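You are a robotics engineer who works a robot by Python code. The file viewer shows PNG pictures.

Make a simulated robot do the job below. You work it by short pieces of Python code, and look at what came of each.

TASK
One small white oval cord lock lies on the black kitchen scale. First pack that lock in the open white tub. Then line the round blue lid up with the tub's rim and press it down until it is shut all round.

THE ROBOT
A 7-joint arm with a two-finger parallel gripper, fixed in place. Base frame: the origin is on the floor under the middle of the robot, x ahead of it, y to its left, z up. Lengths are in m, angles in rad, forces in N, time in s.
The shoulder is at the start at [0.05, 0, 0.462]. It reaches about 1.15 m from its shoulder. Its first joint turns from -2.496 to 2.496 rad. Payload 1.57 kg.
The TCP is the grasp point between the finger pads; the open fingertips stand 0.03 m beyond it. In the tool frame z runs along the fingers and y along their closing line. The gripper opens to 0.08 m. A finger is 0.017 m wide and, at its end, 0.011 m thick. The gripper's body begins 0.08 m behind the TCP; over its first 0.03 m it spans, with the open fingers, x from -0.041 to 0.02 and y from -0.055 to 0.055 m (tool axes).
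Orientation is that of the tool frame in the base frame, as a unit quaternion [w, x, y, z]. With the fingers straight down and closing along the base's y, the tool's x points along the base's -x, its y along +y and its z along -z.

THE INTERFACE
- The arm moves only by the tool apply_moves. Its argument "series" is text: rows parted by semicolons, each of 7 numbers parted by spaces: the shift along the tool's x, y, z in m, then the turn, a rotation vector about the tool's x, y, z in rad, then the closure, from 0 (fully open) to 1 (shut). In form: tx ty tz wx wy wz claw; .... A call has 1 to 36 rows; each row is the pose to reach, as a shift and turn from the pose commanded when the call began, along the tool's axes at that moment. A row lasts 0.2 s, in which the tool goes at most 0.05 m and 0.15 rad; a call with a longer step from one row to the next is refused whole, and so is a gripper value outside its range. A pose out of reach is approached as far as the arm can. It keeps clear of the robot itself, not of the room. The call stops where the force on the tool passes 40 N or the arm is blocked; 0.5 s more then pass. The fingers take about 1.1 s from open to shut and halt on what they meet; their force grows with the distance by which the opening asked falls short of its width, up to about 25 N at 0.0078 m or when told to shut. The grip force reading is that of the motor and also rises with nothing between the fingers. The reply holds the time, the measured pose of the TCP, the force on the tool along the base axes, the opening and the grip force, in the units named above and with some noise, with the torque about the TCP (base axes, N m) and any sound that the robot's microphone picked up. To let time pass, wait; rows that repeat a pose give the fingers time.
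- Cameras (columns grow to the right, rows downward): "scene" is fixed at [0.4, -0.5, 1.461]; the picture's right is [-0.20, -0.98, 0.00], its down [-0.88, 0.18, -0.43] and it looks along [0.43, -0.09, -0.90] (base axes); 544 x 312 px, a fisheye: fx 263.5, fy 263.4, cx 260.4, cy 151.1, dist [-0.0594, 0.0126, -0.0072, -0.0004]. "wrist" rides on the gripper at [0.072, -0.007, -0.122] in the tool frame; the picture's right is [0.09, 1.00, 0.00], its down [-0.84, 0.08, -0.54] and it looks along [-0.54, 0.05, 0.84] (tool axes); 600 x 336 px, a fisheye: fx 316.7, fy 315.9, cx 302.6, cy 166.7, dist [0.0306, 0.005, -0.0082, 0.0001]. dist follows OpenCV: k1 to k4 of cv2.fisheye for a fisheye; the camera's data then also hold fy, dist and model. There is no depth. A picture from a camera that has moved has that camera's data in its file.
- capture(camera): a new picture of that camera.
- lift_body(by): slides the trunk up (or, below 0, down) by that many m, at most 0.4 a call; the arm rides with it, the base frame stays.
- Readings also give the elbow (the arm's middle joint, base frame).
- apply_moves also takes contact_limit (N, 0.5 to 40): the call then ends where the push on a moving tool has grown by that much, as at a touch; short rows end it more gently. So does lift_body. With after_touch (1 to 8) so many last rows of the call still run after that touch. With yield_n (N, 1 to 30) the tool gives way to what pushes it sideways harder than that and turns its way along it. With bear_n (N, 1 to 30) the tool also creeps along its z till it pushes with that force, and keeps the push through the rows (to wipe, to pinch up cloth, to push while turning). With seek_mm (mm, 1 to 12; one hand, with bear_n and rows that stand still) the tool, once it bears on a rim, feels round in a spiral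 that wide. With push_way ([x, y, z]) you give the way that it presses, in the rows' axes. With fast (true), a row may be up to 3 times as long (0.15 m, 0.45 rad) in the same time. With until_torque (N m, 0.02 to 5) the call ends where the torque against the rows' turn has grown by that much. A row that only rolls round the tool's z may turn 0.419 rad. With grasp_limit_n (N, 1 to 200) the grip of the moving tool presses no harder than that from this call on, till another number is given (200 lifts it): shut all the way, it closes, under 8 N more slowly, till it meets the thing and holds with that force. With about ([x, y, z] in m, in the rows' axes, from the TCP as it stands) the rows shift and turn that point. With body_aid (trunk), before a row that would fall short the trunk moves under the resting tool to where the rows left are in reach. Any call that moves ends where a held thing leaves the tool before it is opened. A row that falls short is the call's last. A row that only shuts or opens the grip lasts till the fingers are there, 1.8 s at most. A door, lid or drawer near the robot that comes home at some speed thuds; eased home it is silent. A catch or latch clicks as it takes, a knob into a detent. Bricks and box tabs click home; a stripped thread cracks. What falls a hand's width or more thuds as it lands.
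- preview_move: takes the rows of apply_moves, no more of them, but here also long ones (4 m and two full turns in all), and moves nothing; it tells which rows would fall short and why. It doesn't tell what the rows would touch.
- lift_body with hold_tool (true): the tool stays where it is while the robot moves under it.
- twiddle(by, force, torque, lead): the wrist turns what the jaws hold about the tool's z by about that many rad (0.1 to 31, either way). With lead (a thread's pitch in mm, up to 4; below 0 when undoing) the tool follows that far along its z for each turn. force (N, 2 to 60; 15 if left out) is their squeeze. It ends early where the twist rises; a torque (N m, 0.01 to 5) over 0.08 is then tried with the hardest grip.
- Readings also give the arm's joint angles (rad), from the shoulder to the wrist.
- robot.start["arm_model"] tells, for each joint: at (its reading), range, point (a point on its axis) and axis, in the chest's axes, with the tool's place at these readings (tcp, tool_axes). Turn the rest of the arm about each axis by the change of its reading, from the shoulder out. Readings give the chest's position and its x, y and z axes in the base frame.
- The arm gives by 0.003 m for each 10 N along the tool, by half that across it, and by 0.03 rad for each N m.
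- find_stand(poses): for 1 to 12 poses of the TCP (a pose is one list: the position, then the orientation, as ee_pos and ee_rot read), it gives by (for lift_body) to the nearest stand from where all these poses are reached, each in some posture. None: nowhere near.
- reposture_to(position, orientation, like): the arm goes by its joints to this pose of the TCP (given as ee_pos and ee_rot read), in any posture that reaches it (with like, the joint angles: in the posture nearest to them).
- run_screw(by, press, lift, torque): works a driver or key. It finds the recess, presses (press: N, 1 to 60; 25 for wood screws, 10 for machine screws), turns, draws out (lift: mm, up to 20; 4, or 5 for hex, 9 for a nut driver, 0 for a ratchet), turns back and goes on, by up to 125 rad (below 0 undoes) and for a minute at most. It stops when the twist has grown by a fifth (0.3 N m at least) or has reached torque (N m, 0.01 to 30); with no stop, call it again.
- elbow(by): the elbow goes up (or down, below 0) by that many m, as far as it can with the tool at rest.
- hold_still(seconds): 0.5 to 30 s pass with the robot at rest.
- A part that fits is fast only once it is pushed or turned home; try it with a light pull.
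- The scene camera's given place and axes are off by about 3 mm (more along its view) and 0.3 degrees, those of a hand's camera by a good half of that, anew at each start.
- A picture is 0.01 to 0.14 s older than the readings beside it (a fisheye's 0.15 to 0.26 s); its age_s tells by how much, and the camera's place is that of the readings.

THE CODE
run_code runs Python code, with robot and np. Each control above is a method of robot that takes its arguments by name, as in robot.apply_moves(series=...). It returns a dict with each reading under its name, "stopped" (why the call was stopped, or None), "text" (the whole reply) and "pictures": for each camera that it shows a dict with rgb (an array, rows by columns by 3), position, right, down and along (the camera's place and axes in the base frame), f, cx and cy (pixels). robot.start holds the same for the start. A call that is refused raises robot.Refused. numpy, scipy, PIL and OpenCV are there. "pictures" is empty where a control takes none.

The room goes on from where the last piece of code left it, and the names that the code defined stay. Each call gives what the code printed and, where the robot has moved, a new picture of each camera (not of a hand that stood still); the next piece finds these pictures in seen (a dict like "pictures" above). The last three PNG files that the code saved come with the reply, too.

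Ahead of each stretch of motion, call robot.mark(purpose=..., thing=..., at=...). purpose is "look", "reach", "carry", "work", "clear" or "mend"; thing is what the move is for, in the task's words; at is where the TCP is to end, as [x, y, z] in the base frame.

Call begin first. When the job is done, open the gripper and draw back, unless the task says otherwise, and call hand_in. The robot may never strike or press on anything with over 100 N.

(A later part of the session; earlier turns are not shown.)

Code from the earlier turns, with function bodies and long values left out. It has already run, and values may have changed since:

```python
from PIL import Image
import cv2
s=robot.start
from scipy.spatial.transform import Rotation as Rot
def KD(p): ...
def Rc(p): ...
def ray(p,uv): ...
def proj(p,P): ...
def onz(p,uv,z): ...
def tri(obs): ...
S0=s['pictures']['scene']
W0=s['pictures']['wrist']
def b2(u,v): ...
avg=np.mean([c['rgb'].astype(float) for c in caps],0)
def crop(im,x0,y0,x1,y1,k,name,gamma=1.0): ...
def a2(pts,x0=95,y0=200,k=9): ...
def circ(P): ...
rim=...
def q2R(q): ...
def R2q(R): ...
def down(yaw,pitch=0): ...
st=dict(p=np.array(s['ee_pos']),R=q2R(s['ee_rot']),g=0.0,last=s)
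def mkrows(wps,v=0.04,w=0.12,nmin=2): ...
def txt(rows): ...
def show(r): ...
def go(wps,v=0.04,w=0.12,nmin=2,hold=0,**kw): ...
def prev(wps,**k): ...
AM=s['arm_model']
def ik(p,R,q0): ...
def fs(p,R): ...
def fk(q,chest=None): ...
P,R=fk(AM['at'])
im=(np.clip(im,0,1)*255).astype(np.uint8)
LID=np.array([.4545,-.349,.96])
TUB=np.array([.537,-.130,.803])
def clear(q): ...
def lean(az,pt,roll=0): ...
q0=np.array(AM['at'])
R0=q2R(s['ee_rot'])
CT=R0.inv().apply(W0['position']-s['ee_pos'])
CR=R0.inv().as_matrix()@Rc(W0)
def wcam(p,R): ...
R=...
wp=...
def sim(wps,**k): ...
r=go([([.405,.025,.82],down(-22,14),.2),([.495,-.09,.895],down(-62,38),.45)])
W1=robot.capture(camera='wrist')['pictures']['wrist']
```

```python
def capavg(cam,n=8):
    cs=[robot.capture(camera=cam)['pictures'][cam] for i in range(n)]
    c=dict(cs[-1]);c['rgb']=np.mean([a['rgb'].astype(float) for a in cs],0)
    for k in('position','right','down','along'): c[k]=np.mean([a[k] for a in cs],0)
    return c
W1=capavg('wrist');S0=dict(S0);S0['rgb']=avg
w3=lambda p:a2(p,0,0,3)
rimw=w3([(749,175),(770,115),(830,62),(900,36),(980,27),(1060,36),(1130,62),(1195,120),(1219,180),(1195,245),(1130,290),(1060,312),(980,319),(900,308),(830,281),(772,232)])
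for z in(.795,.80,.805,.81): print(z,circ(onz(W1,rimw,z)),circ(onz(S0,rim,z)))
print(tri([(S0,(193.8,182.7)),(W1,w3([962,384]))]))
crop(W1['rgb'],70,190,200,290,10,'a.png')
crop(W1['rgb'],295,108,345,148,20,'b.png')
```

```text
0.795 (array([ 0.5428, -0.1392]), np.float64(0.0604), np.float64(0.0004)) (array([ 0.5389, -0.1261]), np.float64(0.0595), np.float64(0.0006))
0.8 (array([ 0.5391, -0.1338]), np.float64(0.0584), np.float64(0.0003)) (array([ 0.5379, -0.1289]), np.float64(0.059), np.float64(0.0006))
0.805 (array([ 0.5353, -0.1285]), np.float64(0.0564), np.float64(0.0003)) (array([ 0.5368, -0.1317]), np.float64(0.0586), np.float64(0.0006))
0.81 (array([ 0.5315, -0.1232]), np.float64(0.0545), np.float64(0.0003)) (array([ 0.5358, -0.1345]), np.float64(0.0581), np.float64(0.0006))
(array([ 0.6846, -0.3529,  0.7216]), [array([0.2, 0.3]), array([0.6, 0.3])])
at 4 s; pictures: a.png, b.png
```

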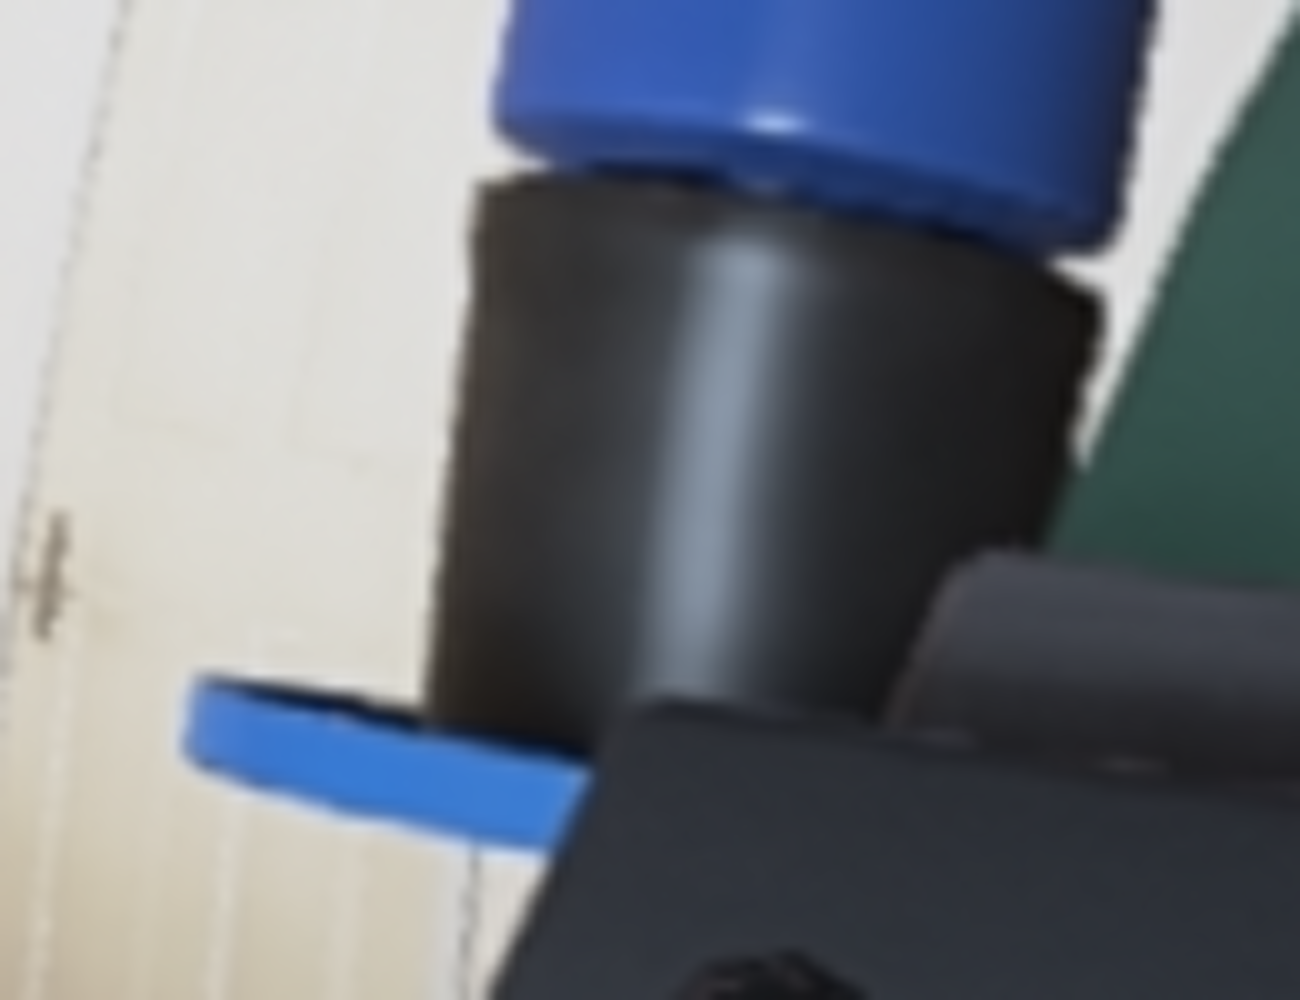

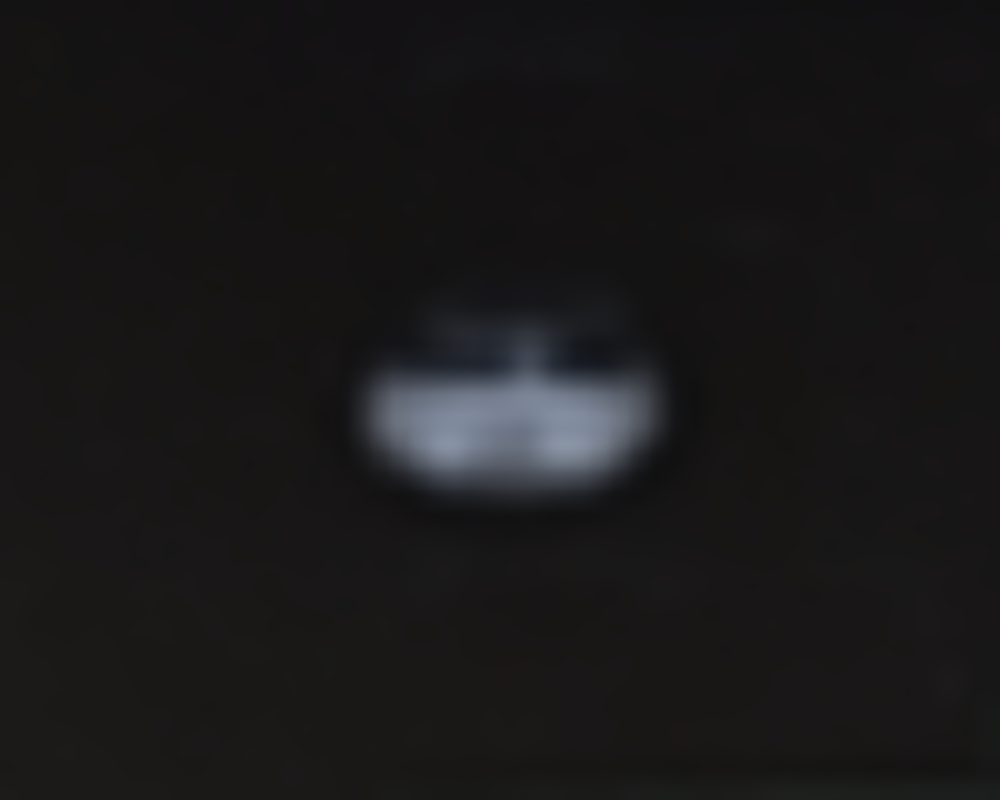

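```python
for nm,uv in dict(top=(540,849),bot=(560,765),edge_t=(186,755),edge_b=(198,678),cap=(427,715)).items():
    d=ray(W1,a2(uv,70,190,10));h=np.linalg.norm(d[:2]);v=LID[:2]-W1['position'][:2];u=d[:2]/h
    al=v@u;off=u[0]*v[1]-u[1]*v[0];L=al-np.sqrt(max(.062**2-off**2,0))
    print(nm,'off',round(off,4),'z',round(W1['position'][2]+d[2]/h*L,4))
LOCK=np.array([.6846,-.3529,.7216]);TUB=np.array([.5375,-.131,.802])
RG=down(-60,28);pg=LOCK-RG.apply([0,0,.03])
r=go([([.585,-.215,.865],down(-60,34),.45),(pg-RG.apply([0,0,.04]),RG,.45)])
print(clear(r['joint angles']))
W2=capavg('wrist');S2=capavg('scene')
crop(W2['rgb'],200,40,420,190,6,'a.png',.7)
print(proj(W2,LOCK))
```

```text
top off 0.0195 z 0.9671
bot off 0.0184 z 0.9591
edge_t off 0.0595 z 0.966
edge_b off 0.0593 z 0.9581
cap off 0.0337 z 0.9567
9 rows
t: 6.9
ee_pos: [0.6664, -0.3239, 0.7838]
ee_rot: [0.209, 0.486, 0.84, -0.12]
force: [0.4, 0.7, 0.7]
torque: [0.01, 0.04, 0.02]
finger_gap: 0.0437
grip_force: 0.2
joint angles: [0.367, 0.23, -0.01, 0.124, -0.288, 0.522, 0.644]
elbow: [0.3886, -0.1237, 0.9763]
joints allow a turn about the tool's z of: [2.269, -3.665]
trunk travel left (down, up): [-0.182, 0.028]
chest position: [0.0006, 0.0002, 0.5485]
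chest axes: [[1.0, 0.0, -0.0022], [0.0, 1.0, 0.0001], [0.0022, -0.0001, 1.0]]
(0.13, 0.155, 0.144)
[304.0738  98.417 ]
at 7 s; pictures: scene, wrist, a.png
```

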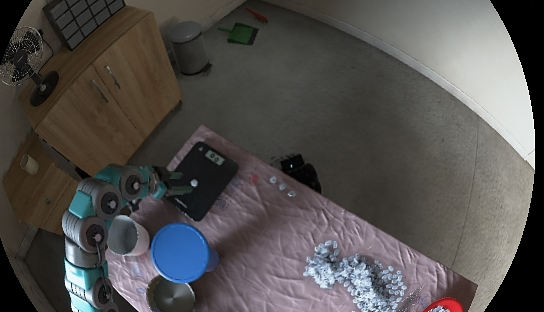

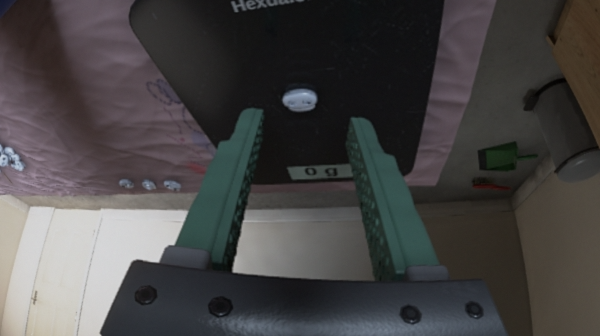

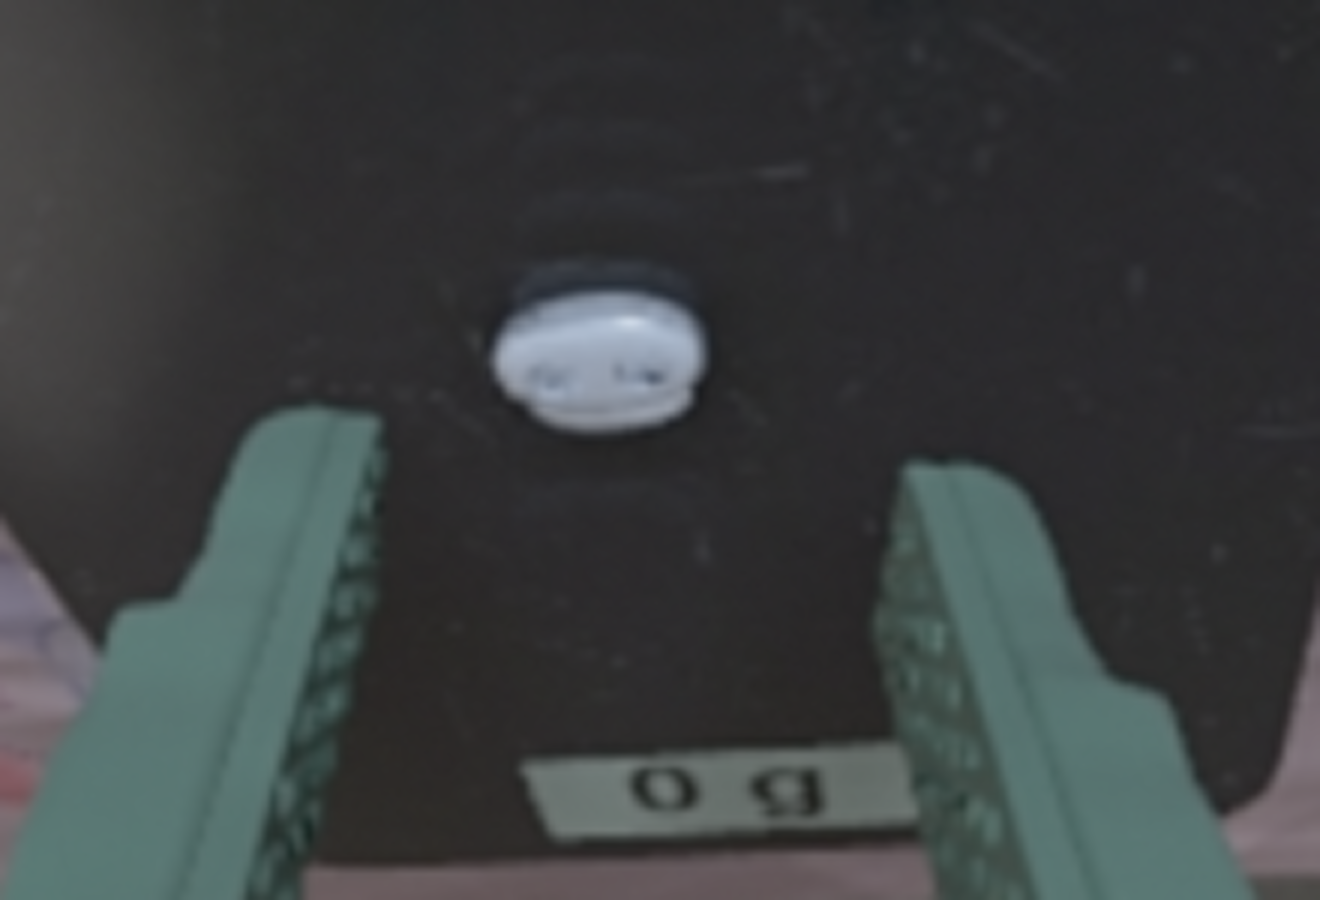

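```python
c=lambda p:a2(p,200,40,6)
print(tri([(S0,(193.8,182.7)),(W2,c([602,360]))]))
print(tri([(S0,(193.8,182.7)),(W2,c([602,360])),(W1,a2([513,415],295,108,20))]))
for a,b in [((838,274),(520,762)),((873,237),(556,842)),((820,240),(664,789))]:
    print('disp',tri([(S0,b2(*a)),(W2,c(b))]))
for z in (.722,.725):print(onz(W2,c([[493,358],[708,355],[548,377],[645,373],[600,292],[610,433]]),z))
def tool_on(W,r,uv,ax,val):
    R=q2R(r['ee_rot']);o=R.inv().apply(W['position']-np.array(r['ee_pos']));d=R.inv().apply(ray(W,uv));return o+d*(val-o[ax])/d[ax]
for uv in [(380,418),(386,455),(380,560)]: print(tool_on(W2,r,c(uv),1,-.0219))
for uv in [(905,463),(885,540),(872,625)]: print(tool_on(W2,r,c(uv),1,.0219))
print(tool_on(W2,r,c((380,418)),2,.03),tool_on(W2,r,c((905,463)),2,.03))
crop(S2['rgb'],140,135,245,225,10,'a.png',.7)
```

```text
(array([ 0.6832, -0.3533,  0.7241]), [array([0.2, 0.4]), array([1.8, 1.1])])
(array([ 0.6835, -0.3533,  0.7231]), [array([0.2, 0.5]), array([2.2, 0.2]), array([-0.1,  0.4])])
disp (array([ 0.7261, -0.4388,  0.7211]), [array([0.2, 0.4]), array([1.4, 0.8])])
disp (array([ 0.7447, -0.4593,  0.7199]), [array([0.1, 0.1]), array([0.4, 0.2])])
disp (array([ 0.7474, -0.432 ,  0.721 ]), [array([0.2, 0.3]), array([0.9, 0.5])])
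[[ 0.6731 -0.362   0.722 ]
 [ 0.6915 -0.3474  0.722 ]
 [ 0.6797 -0.361   0.722 ]
 [ 0.6878 -0.354   0.722 ]
 [ 0.6766 -0.3462  0.722 ]
 [ 0.6907 -0.365   0.722 ]]
[[ 0.6715 -0.3589  0.725 ]
 [ 0.6895 -0.3447  0.725 ]
 [ 0.6779 -0.358   0.725 ]
 [ 0.6859 -0.3511  0.725 ]
 [ 0.6749 -0.3436  0.725 ]
 [ 0.6887 -0.3619  0.725 ]]
[ 0.0039 -0.0219  0.0354]
[-0.003  -0.0219  0.0427]
[-0.0132 -0.0219  0.0404]
[0.013  0.0219 0.0138]
[0.0048 0.0219 0.0164]
[-0.0028  0.0219  0.0155]
[ 0.0062 -0.0214  0.03  ] [0.0062 0.0252 0.03  ]
at 7 s; pictures: a.png
```

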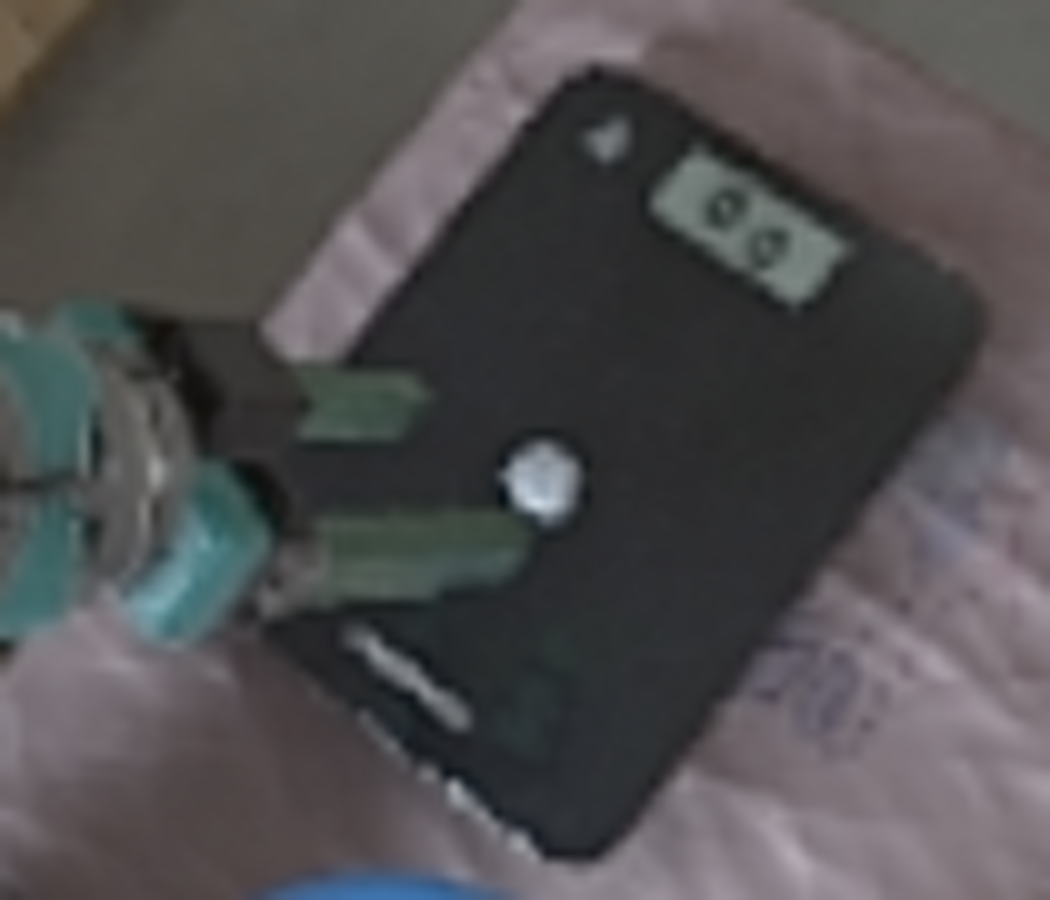

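```python
RG=down(-53,25);fw=np.array([np.cos(np.radians(-53)),np.sin(np.radians(-53)),0])
corner=np.array([.6803,-.3535,.7218])-.0025*fw
pg=corner-RG.apply([.0062,0,.03]);print(pg)
q,e=ik(pg,RG,np.array(r['joint angles']));print(q,e,clear(q))
robot.mark(purpose='reach',thing='small white oval cord lock',at=pg.tolist())
r=go([(pg,RG,.52)],v=.01,contact_limit=4)
W3=capavg('wrist')
crop(W3['rgb'],220,60,400,180,7,'a.png',.5)
```

```text
[ 0.6745 -0.3459  0.7516]
[ 0.3886  0.2473  0.016   0.1246 -0.2318  0.505   0.4778] 1.2463892411633637e-05 (0.096, 0.124, 0.155)
5 rows
t: 9.2
ee_pos: [0.6768, -0.3447, 0.7521]
ee_rot: [0.193, 0.435, 0.874, -0.097]
force: [-0.4, -0.3, 0.1]
torque: [-0.03, -0.03, -0.03]
finger_gap: 0.0378
grip_force: 0.1
joint angles: [0.365, 0.248, 0.028, 0.12, -0.251, 0.51, 0.475]
elbow: [0.3964, -0.1498, 0.9598]
joints allow a turn about the tool's z of: [2.793, -3.491]
trunk travel left (down, up): [-0.182, 0.028]
chest position: [0.0006, 0.0001, 0.5485]
chest axes: [[1.0, 0.0, -0.0022], [0.0, 1.0, 0.0003], [0.0022, -0.0003, 1.0]]
at 9 s; pictures: scene, wrist, a.png
```

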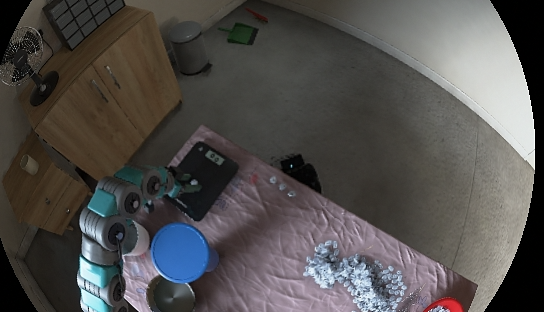

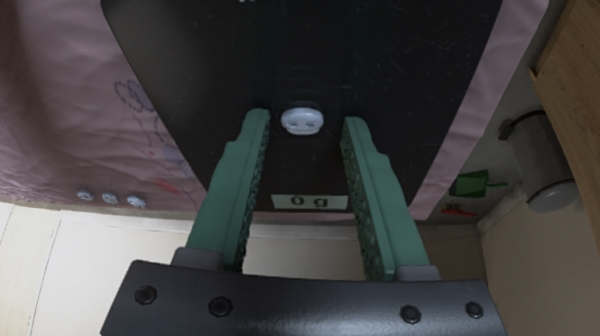

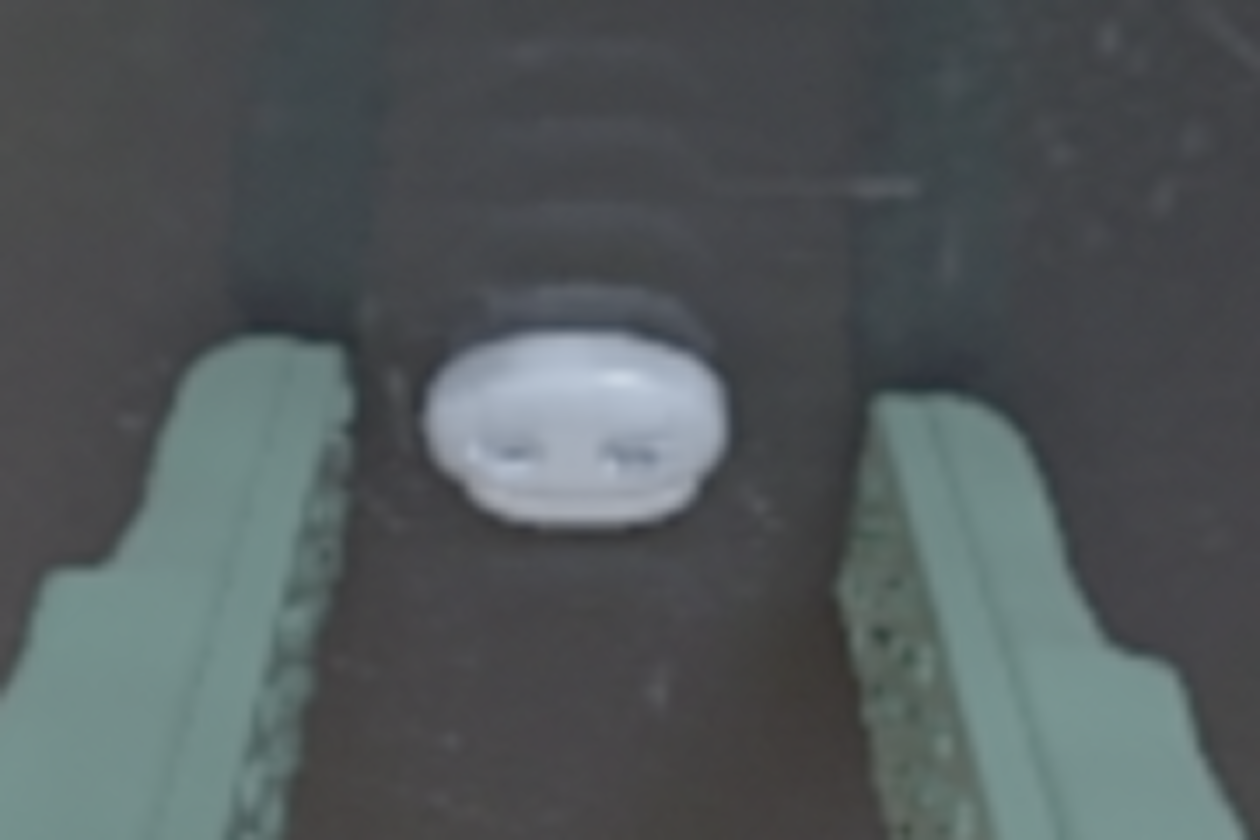

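```python
c3=lambda p:a2(p,220,60,7)
print('scratch',tri([(W2,c([785,172])),(W3,c3([886,188]))]))
print('spot',tri([(W2,c([919,53])),(W3,c3([1108,38]))]))
print('lock',tri([(W2,c([600,356])),(W3,c3([577,420]))]))
print('disp',tri([(W2,c([664,789])),(W3,(297.5,200.5))]))
R=q2R(r['ee_rot']);print('corner',np.array(r['ee_pos'])+R.apply([.0062,0,.03]))
for z in(.72,.722,.724):
    X=onz(W3,c3([[425,415],[729,425]]),z);print(X.mean(0),np.linalg.norm(X[0]-X[1]),R.inv().apply(X.mean(0)-r['ee_pos']))
print(tri([(S0,(193.8,182.7)),(W3,c3([577,430]))]))
print((st['R'].inv()*R).as_rotvec())
a=W3['rgb'][60:180,220:400];a=np.clip((a-10)/25,0,1);Image.fromarray((np.clip(cv2.resize(a,None,fx=7,fy=7,interpolation=cv2.INTER_CUBIC),0,1)*255).astype(np.uint8)).save('a.png')
```

```text
scratch (array([ 0.6836, -0.324 ,  0.7172]), [array([-0. , -0.9]), array([0., 1.])])
spot (array([ 0.6845, -0.3045,  0.7161]), [array([-0.1, -1. ]), array([0. , 1.1])])
lock (array([ 0.6828, -0.3556,  0.7203]), [array([-0.1, -0.9]), array([0. , 1.1])])
disp (array([ 0.7485, -0.4351,  0.7182]), [array([ 0. , -0.6]), array([-0. ,  0.7])])
corner [ 0.681  -0.3503  0.7223]
[ 0.6824 -0.3552  0.72  ] 0.023563625130445007 [ 0.0029 -0.0018  0.034 ]
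[ 0.6809 -0.3534  0.722 ] 0.02314583035862853 [ 0.0042 -0.0019  0.0313]
[ 0.6794 -0.3516  0.724 ] 0.022728035586812176 [ 0.0054 -0.002   0.0285]
(array([ 0.6831, -0.3535,  0.723 ]), [array([0.3, 0.6]), array([3. , 1.9])])
[ 0.0011  0.0008 -0.0016]
at 9 s; pictures: a.png
```

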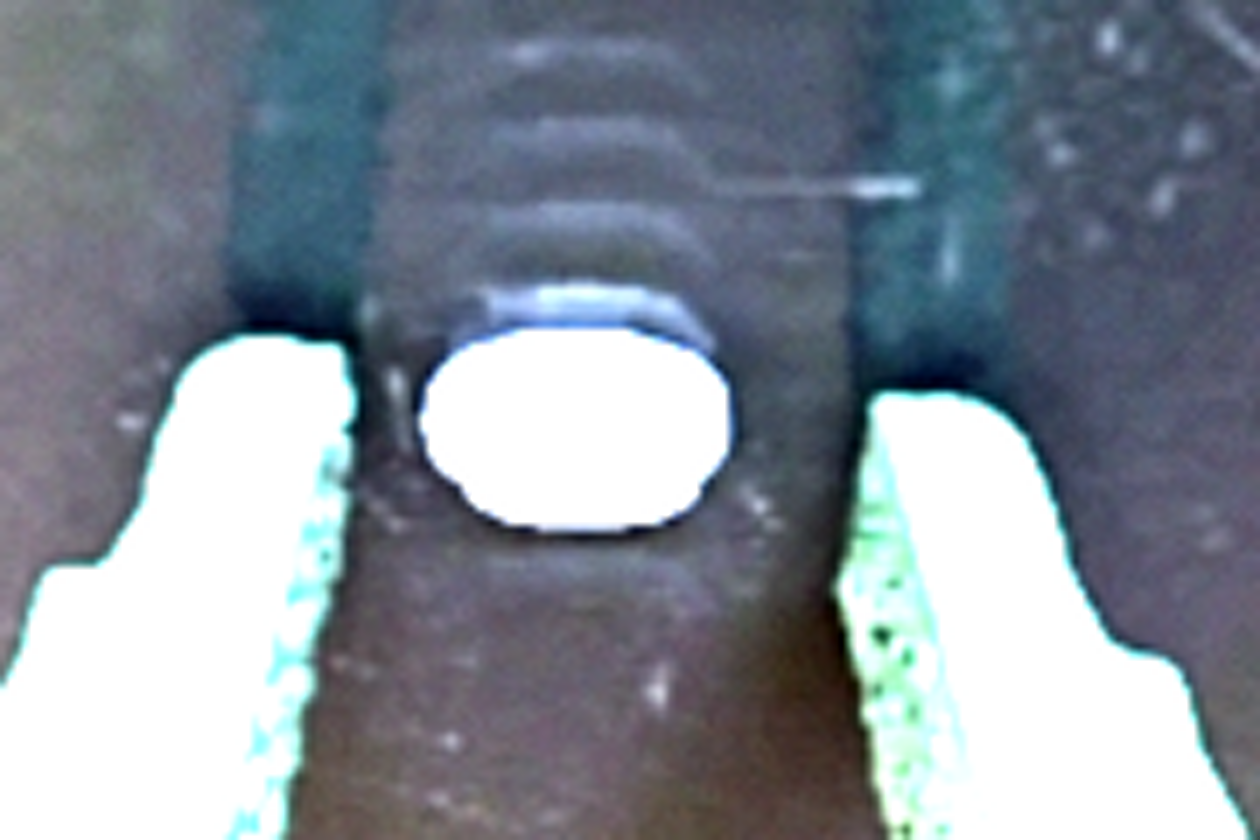

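```python
pg2=st['p']+RG.apply([0,-.0035,0])+[0,0,-.0025]+.001*fw
r=go([(pg2,RG,.58)],v=.003,contact_limit=2.5)
if not r['stopped'] and r['force'][2]<2:
    r=go([(st['p'],RG,1.0)],nmin=1,grasp_limit_n=10)
W4=capavg('wrist')
crop(W4['rgb'],220,60,400,230,6,'a.png',.6)
```

```text
3 rows
t: 10.2
ee_pos: [0.673, -0.3498, 0.7486]
ee_rot: [0.192, 0.436, 0.874, -0.098]
force: [0.0, 0.5, 0.2]
torque: [0.0, 0.01, 0.01]
finger_gap: 0.0347
grip_force: 0.2
joint angles: [0.368, 0.246, 0.031, 0.127, -0.253, 0.503, 0.469]
elbow: [0.3932, -0.153, 0.9563]
joints allow a turn about the tool's z of: [2.443, -3.491]
trunk travel left (down, up): [-0.182, 0.028]
chest position: [0.0006, 0.0001, 0.5485]
chest axes: [[1.0, 0.0, -0.0023], [0.0, 1.0, 0.0004], [0.0023, -0.0004, 1.0]]
2 rows
t: 11.8
ee_pos: [0.6725, -0.3501, 0.7488]
ee_rot: [0.195, 0.436, 0.873, -0.096]
force: [0.2, 0.1, 1.2]
mean force: [0.16, -0.01, 0.46]
torque: [-0.03, 0.01, 0.01]
finger_gap: 0.0211
grip_force: 9.1
joint angles: [0.368, 0.243, 0.031, 0.131, -0.253, 0.499, 0.471]
elbow: [0.3915, -0.1561, 0.9587]
joints allow a turn about the tool's z of: [2.443, -3.491]
trunk travel left (down, up): [-0.182, 0.028]
chest position: [0.0006, 0.0001, 0.5485]
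chest axes: [[1.0, 0.0, -0.0022], [0.0, 1.0, 0.0004], [0.0022, -0.0004, 1.0]]
at 12 s; pictures: scene, wrist, a.png
```

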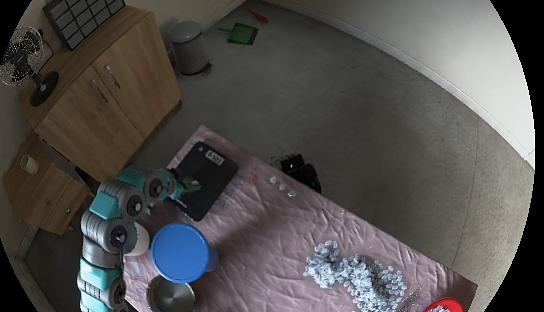

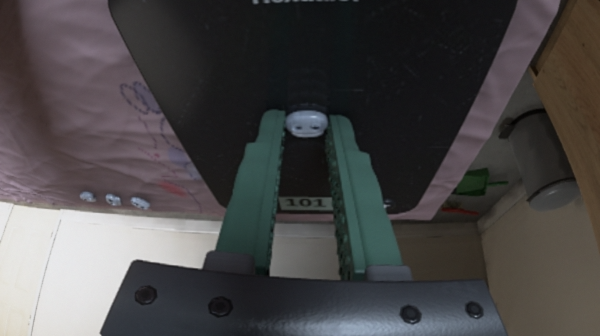

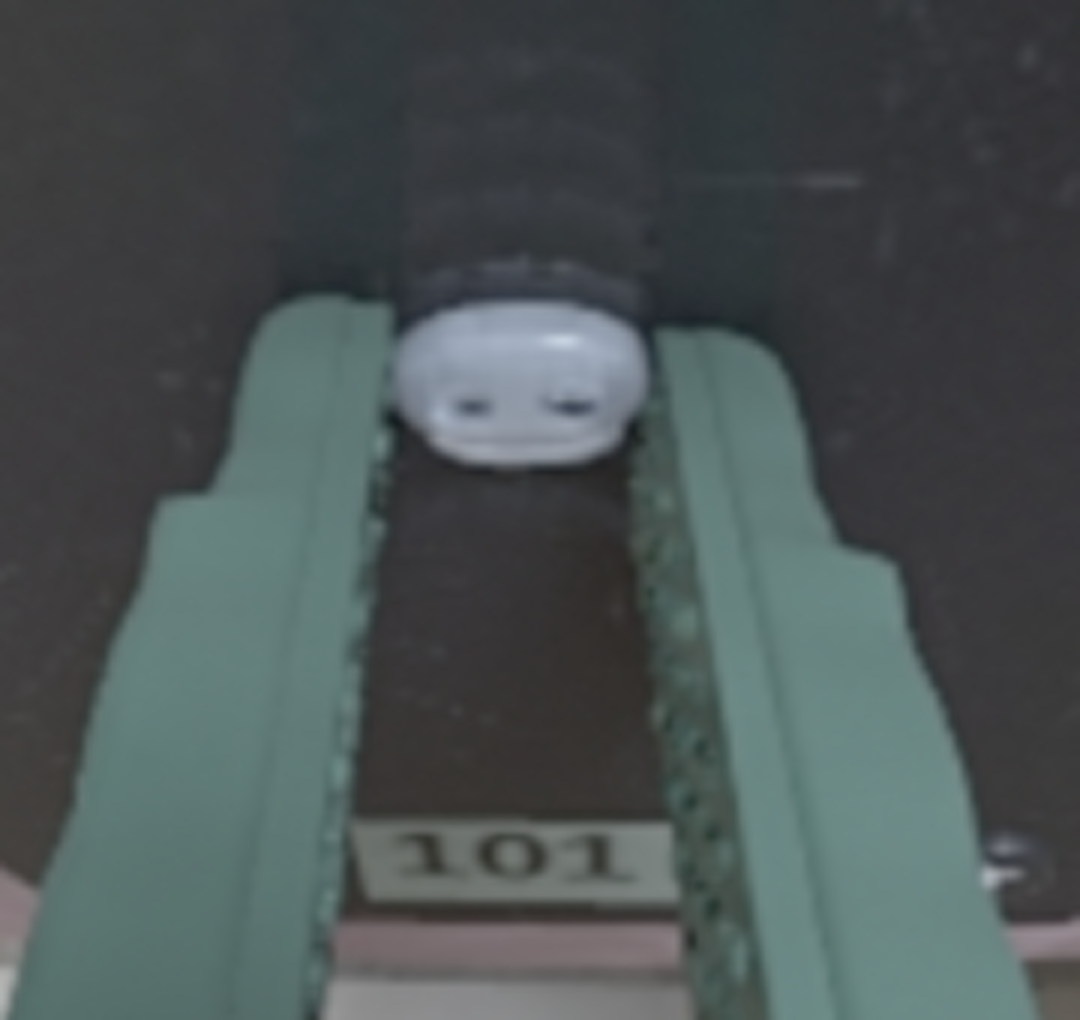

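```python
def tipat(P,R): return np.array(P)-R.apply([.004,0,.03])
Ra,Rb,Rc_,Rd=down(-55,28),down(-55,27),down(-50,15),down(-45,4)
wp=[(st['p']+[-.008,.012,.05],Ra,1),(tipat([.61,-.235,.835],Rb),Rb,1),(tipat([.549,-.147,.832],Rc_),Rc_,1),(tipat([.540,-.134,.78],down(-47,8)),down(-47,8),1),(tipat([.538,-.131,.722],Rd),Rd,1)]
prev(wp,v=.032);sim(wp,v=.032)
```

```text
14 every row is in reach
[ 0.671 -0.348  0.76 ] [ 0.37  0.24  0.03  0.12 -0.26  0.51  0.48] 0.0 (0.098, 0.126, 0.157) cam [ 0.597 -0.256  0.84 ]
[ 0.668 -0.342  0.785] [ 0.36  0.24  0.02  0.12 -0.28  0.52  0.51] 0.0 (0.11, 0.138, 0.158) cam [ 0.594 -0.247  0.861]
[ 0.66  -0.33   0.812] [ 0.36  0.23  0.01  0.1  -0.28  0.54  0.51] 0.0 (0.117, 0.141, 0.158) cam [ 0.586 -0.234  0.888]
[ 0.648 -0.307  0.833] [ 0.34  0.21  0.    0.11 -0.28  0.55  0.53] 0.0 (0.119, 0.143, 0.145) cam [ 0.574 -0.212  0.909]
[ 0.633 -0.277  0.848] [ 0.32  0.19 -0.01  0.13 -0.28  0.56  0.57] 0.0 (0.124, 0.147, 0.123) cam [ 0.559 -0.182  0.925]
[ 0.616 -0.246  0.859] [ 0.29  0.16 -0.02  0.15 -0.27  0.56  0.61] 0.0 (0.13, 0.151, 0.097) cam [ 0.543 -0.152  0.936]
[ 0.599 -0.219  0.865] [ 0.27  0.14 -0.03  0.17 -0.25  0.56  0.64] 0.0 (0.137, 0.154, 0.078) cam [ 0.526 -0.125  0.944]
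[ 0.579 -0.19   0.869] [ 0.24  0.12 -0.03  0.18 -0.22  0.58  0.65] 0.0 (0.147, 0.162, 0.067) cam [ 0.506 -0.101  0.954]
[ 0.558 -0.16   0.867] [ 0.21  0.11 -0.02  0.18 -0.18  0.61  0.63] 0.0 (0.16, 0.175, 0.064) cam [ 0.487 -0.081  0.962]
[ 0.544 -0.14   0.857] [ 0.19  0.11 -0.01  0.19 -0.14  0.63  0.62] 0.0 (0.172, 0.187, 0.054) cam [ 0.475 -0.069  0.96 ]
[ 0.54  -0.135  0.822] [ 0.19  0.11  0.01  0.22 -0.12  0.61  0.6 ] 0.0 (0.175, 0.191, 0.019) cam [ 0.476 -0.073  0.932]
[ 0.539 -0.132  0.788] [ 0.19  0.11  0.02  0.24 -0.1   0.59  0.58] 0.0 (0.176, 0.193, 0.0) cam [ 0.477 -0.076  0.903]
[ 0.539 -0.132  0.762] [ 0.19  0.11  0.03  0.26 -0.1   0.57  0.56] 0.0 (0.175, 0.193, 0.0) cam [ 0.478 -0.079  0.88 ]
[ 0.539 -0.132  0.752] [ 0.19  0.11  0.03  0.27 -0.1   0.56  0.56] 0.0 (0.174, 0.193, 0.0) cam [ 0.479 -0.08   0.871]
at 12 s; pictures: scene, wrist
```

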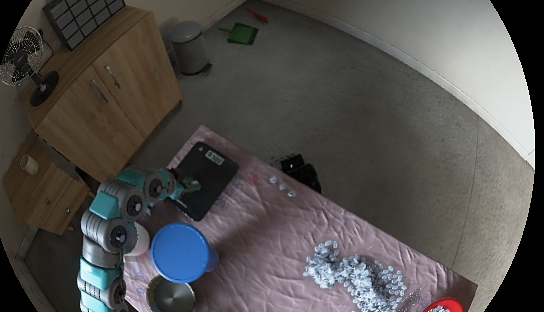

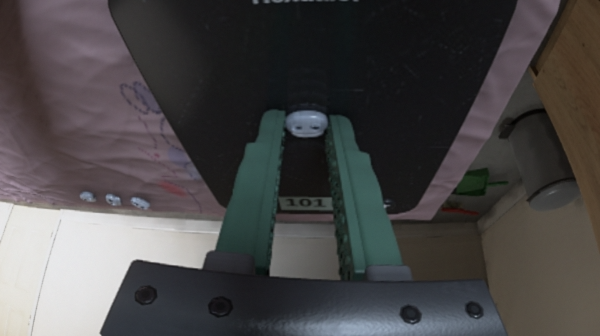

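```python
wp[-1]=(tipat([.538,-.131,.712],Rd),Rd,1)
robot.mark(purpose='carry',thing='small white oval cord lock',at=wp[-1][0].tolist())
r=go(wp,v=.03)
W5=capavg('wrist')
crop(W5['rgb'],0,0,600,336,2,'a.png',.8)
```

```text
15 rows
t: 15.4
ee_pos: [0.5382, -0.1357, 0.7409]
ee_rot: [0.033, 0.383, 0.923, -0.013]
force: [0.4, 0.6, -0.7]
torque: [0.01, 0.0, 0.01]
finger_gap: 0.021
grip_force: 9.8
joint angles: [0.192, 0.105, 0.037, 0.283, -0.105, 0.545, 0.56]
elbow: [0.2922, -0.0694, 1.0298]
joints allow a turn about the tool's z of: [2.618, -3.665]
trunk travel left (down, up): [-0.182, 0.028]
chest position: [0.0002, 0.0005, 0.5485]
chest axes: [[1.0, 0.0, -0.0015], [0.0, 1.0, -0.0004], [0.0015, 0.0004, 1.0]]
at 15 s; pictures: scene, wrist, a.png
```

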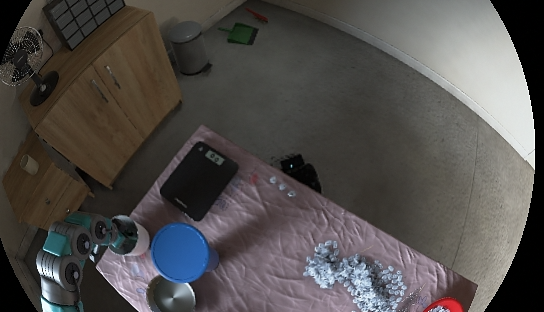

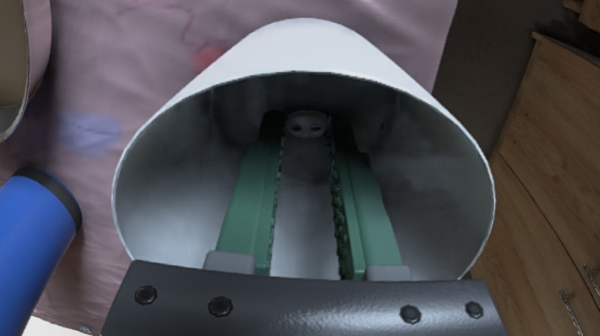

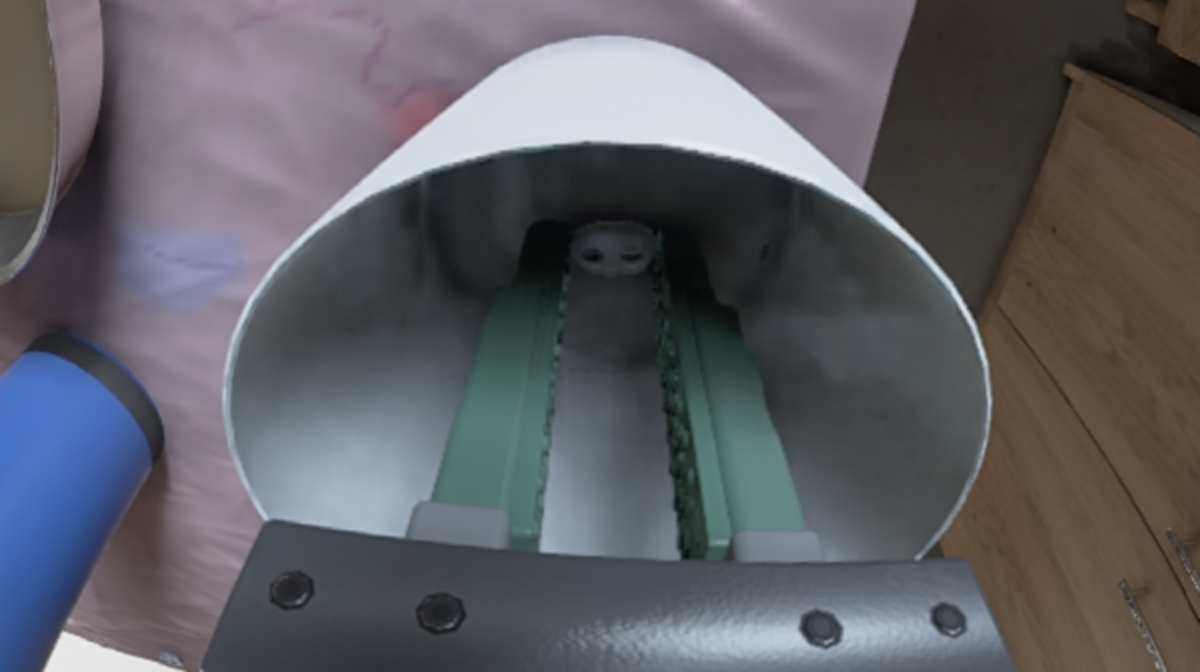

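```python
w2=lambda p:a2(p,0,0,2)
rim5=w2([(262,520),(232,455),(222,395),(235,330),(272,265),(340,208),(420,173),(510,150),(600,141),(700,148),(800,176),(880,217),(950,277),(982,340),(993,405),(980,470),(940,538)])
for z in(.798,.80,.802,.804): print(z,circ(onz(W5,rim5,z)),circ(onz(W1,rimw,z)))
r5=r
r=go([(st['p']+[0,0,-.004],Rd,1.),],nmin=1,contact_limit=3)
robot.mark(purpose='clear',thing='small white oval cord lock',at=[.53,-.12,.86])
r=go([(st['p'],Rd,.55)],nmin=1)
W6=capavg('wrist')
crop(W6['rgb'],200,50,420,200,5,'a.png',.5)
def side(az,dip=0,cam=1):
    # fingers level along azimuth az, closing vertically
    return down(az,90-dip)*Rot.from_euler('z',90*cam,degrees=True)
LID=np.array([.454,-.350,.9625])
u=lambda az:np.array([np.cos(np.radians(az)),np.sin(np.radians(az)),0])
for az in(-30,-45,-60,-75,-90,-105,-120,-135):
    print(az,[fs(LID-u(az)*.083,side(az,0,cm)).get('by') for cm in(1,-1)],[fs(LID-u(az)*.12,side(az,0,cm)).get('by') for cm in(1,-1)],[fs(TUB+[0,0,.018]-u(az)*.083,side(az,8,cm)).get('by') for cm in(1,-1)],[fs(TUB+[0,0,.018]-u(az)*.12,side(az,8,cm)).get('by') for cm in(1,-1)])
```

```text
0.798 (array([ 0.5407, -0.137 ]), np.float64(0.0623), np.float64(0.0003)) (array([ 0.5406, -0.136 ]), np.float64(0.0592), np.float64(0.0003))
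0.8 (array([ 0.5386, -0.1352]), np.float64(0.0603), np.float64(0.0003)) (array([ 0.5391, -0.1338]), np.float64(0.0584), np.float64(0.0003))
0.802 (array([ 0.5365, -0.1334]), np.float64(0.0582), np.float64(0.0002)) (array([ 0.5376, -0.1317]), np.float64(0.0576), np.float64(0.0003))
0.804 (array([ 0.5343, -0.1316]), np.float64(0.0561), np.float64(0.0002)) (array([ 0.5361, -0.1296]), np.float64(0.0568), np.float64(0.0003))
2 rows
t: 16.2
ee_pos: [0.538, -0.1331, 0.7386]
ee_rot: [0.034, 0.383, 0.923, -0.013]
force: [-0.3, -0.8, 2.6]
torque: [-0.02, -0.03, -0.02]
finger_gap: 0.0211
grip_force: 9.9
joint angles: [0.19, 0.103, 0.035, 0.286, -0.105, 0.539, 0.564]
elbow: [0.2917, -0.0673, 1.0264]
joints allow a turn about the tool's z of: [2.618, -3.665]
trunk travel left (down, up): [-0.182, 0.028]
chest position: [0.0001, 0.0005, 0.5486]
chest axes: [[1.0, 0.0, -0.0012], [0.0, 1.0, -0.0004], [0.0012, 0.0004, 1.0]]
2 rows
t: 17.9
ee_pos: [0.5378, -0.1341, 0.7371]
ee_rot: [0.033, 0.383, 0.923, -0.014]
force: [0.4, -0.2, -0.2]
mean force: [0.05, -0.27, 0.78]
torque: [0.01, 0.0, -0.01]
finger_gap: 0.0359
grip_force: 0.1
joint angles: [0.192, 0.103, 0.035, 0.288, -0.105, 0.539, 0.564]
elbow: [0.2917, -0.0673, 1.0264]
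joints allow a turn about the tool's z of: [2.618, -3.665]
trunk travel left (down, up): [-0.182, 0.028]
chest position: [0.0002, 0.0005, 0.5485]
chest axes: [[1.0, 0.0, -0.0014], [0.0, 1.0, -0.0004], [0.0014, 0.0004, 1.0]]
-30 [None, 0.0] [None, 0.0] [-0.1, -0.1] [-0.1, -0.1]
-45 [0.0, None] [0.0, -0.1] [0.0, 0.0] [0.0, 0.0]
-60 [0.0, None] [0.0, None] [0.0, 0.0] [0.0, 0.0]
-75 [0.0, 0.0] [0.0, None] [0.0, 0.0] [0.0, 0.0]
-90 [0.0, 0.0] [0.0, 0.0] [0.0, 0.0] [0.0, 0.0]
-105 [0.0, 0.0] [0.0, 0.0] [0.0, 0.0] [0.0, 0.0]
-120 [-0.1, 0.0] [0.0, 0.0] [None, None] [None, None]
-135 [None, None] [None, None] [None, None] [None, None]
at 18 s; pictures: scene, wrist, a.png
```

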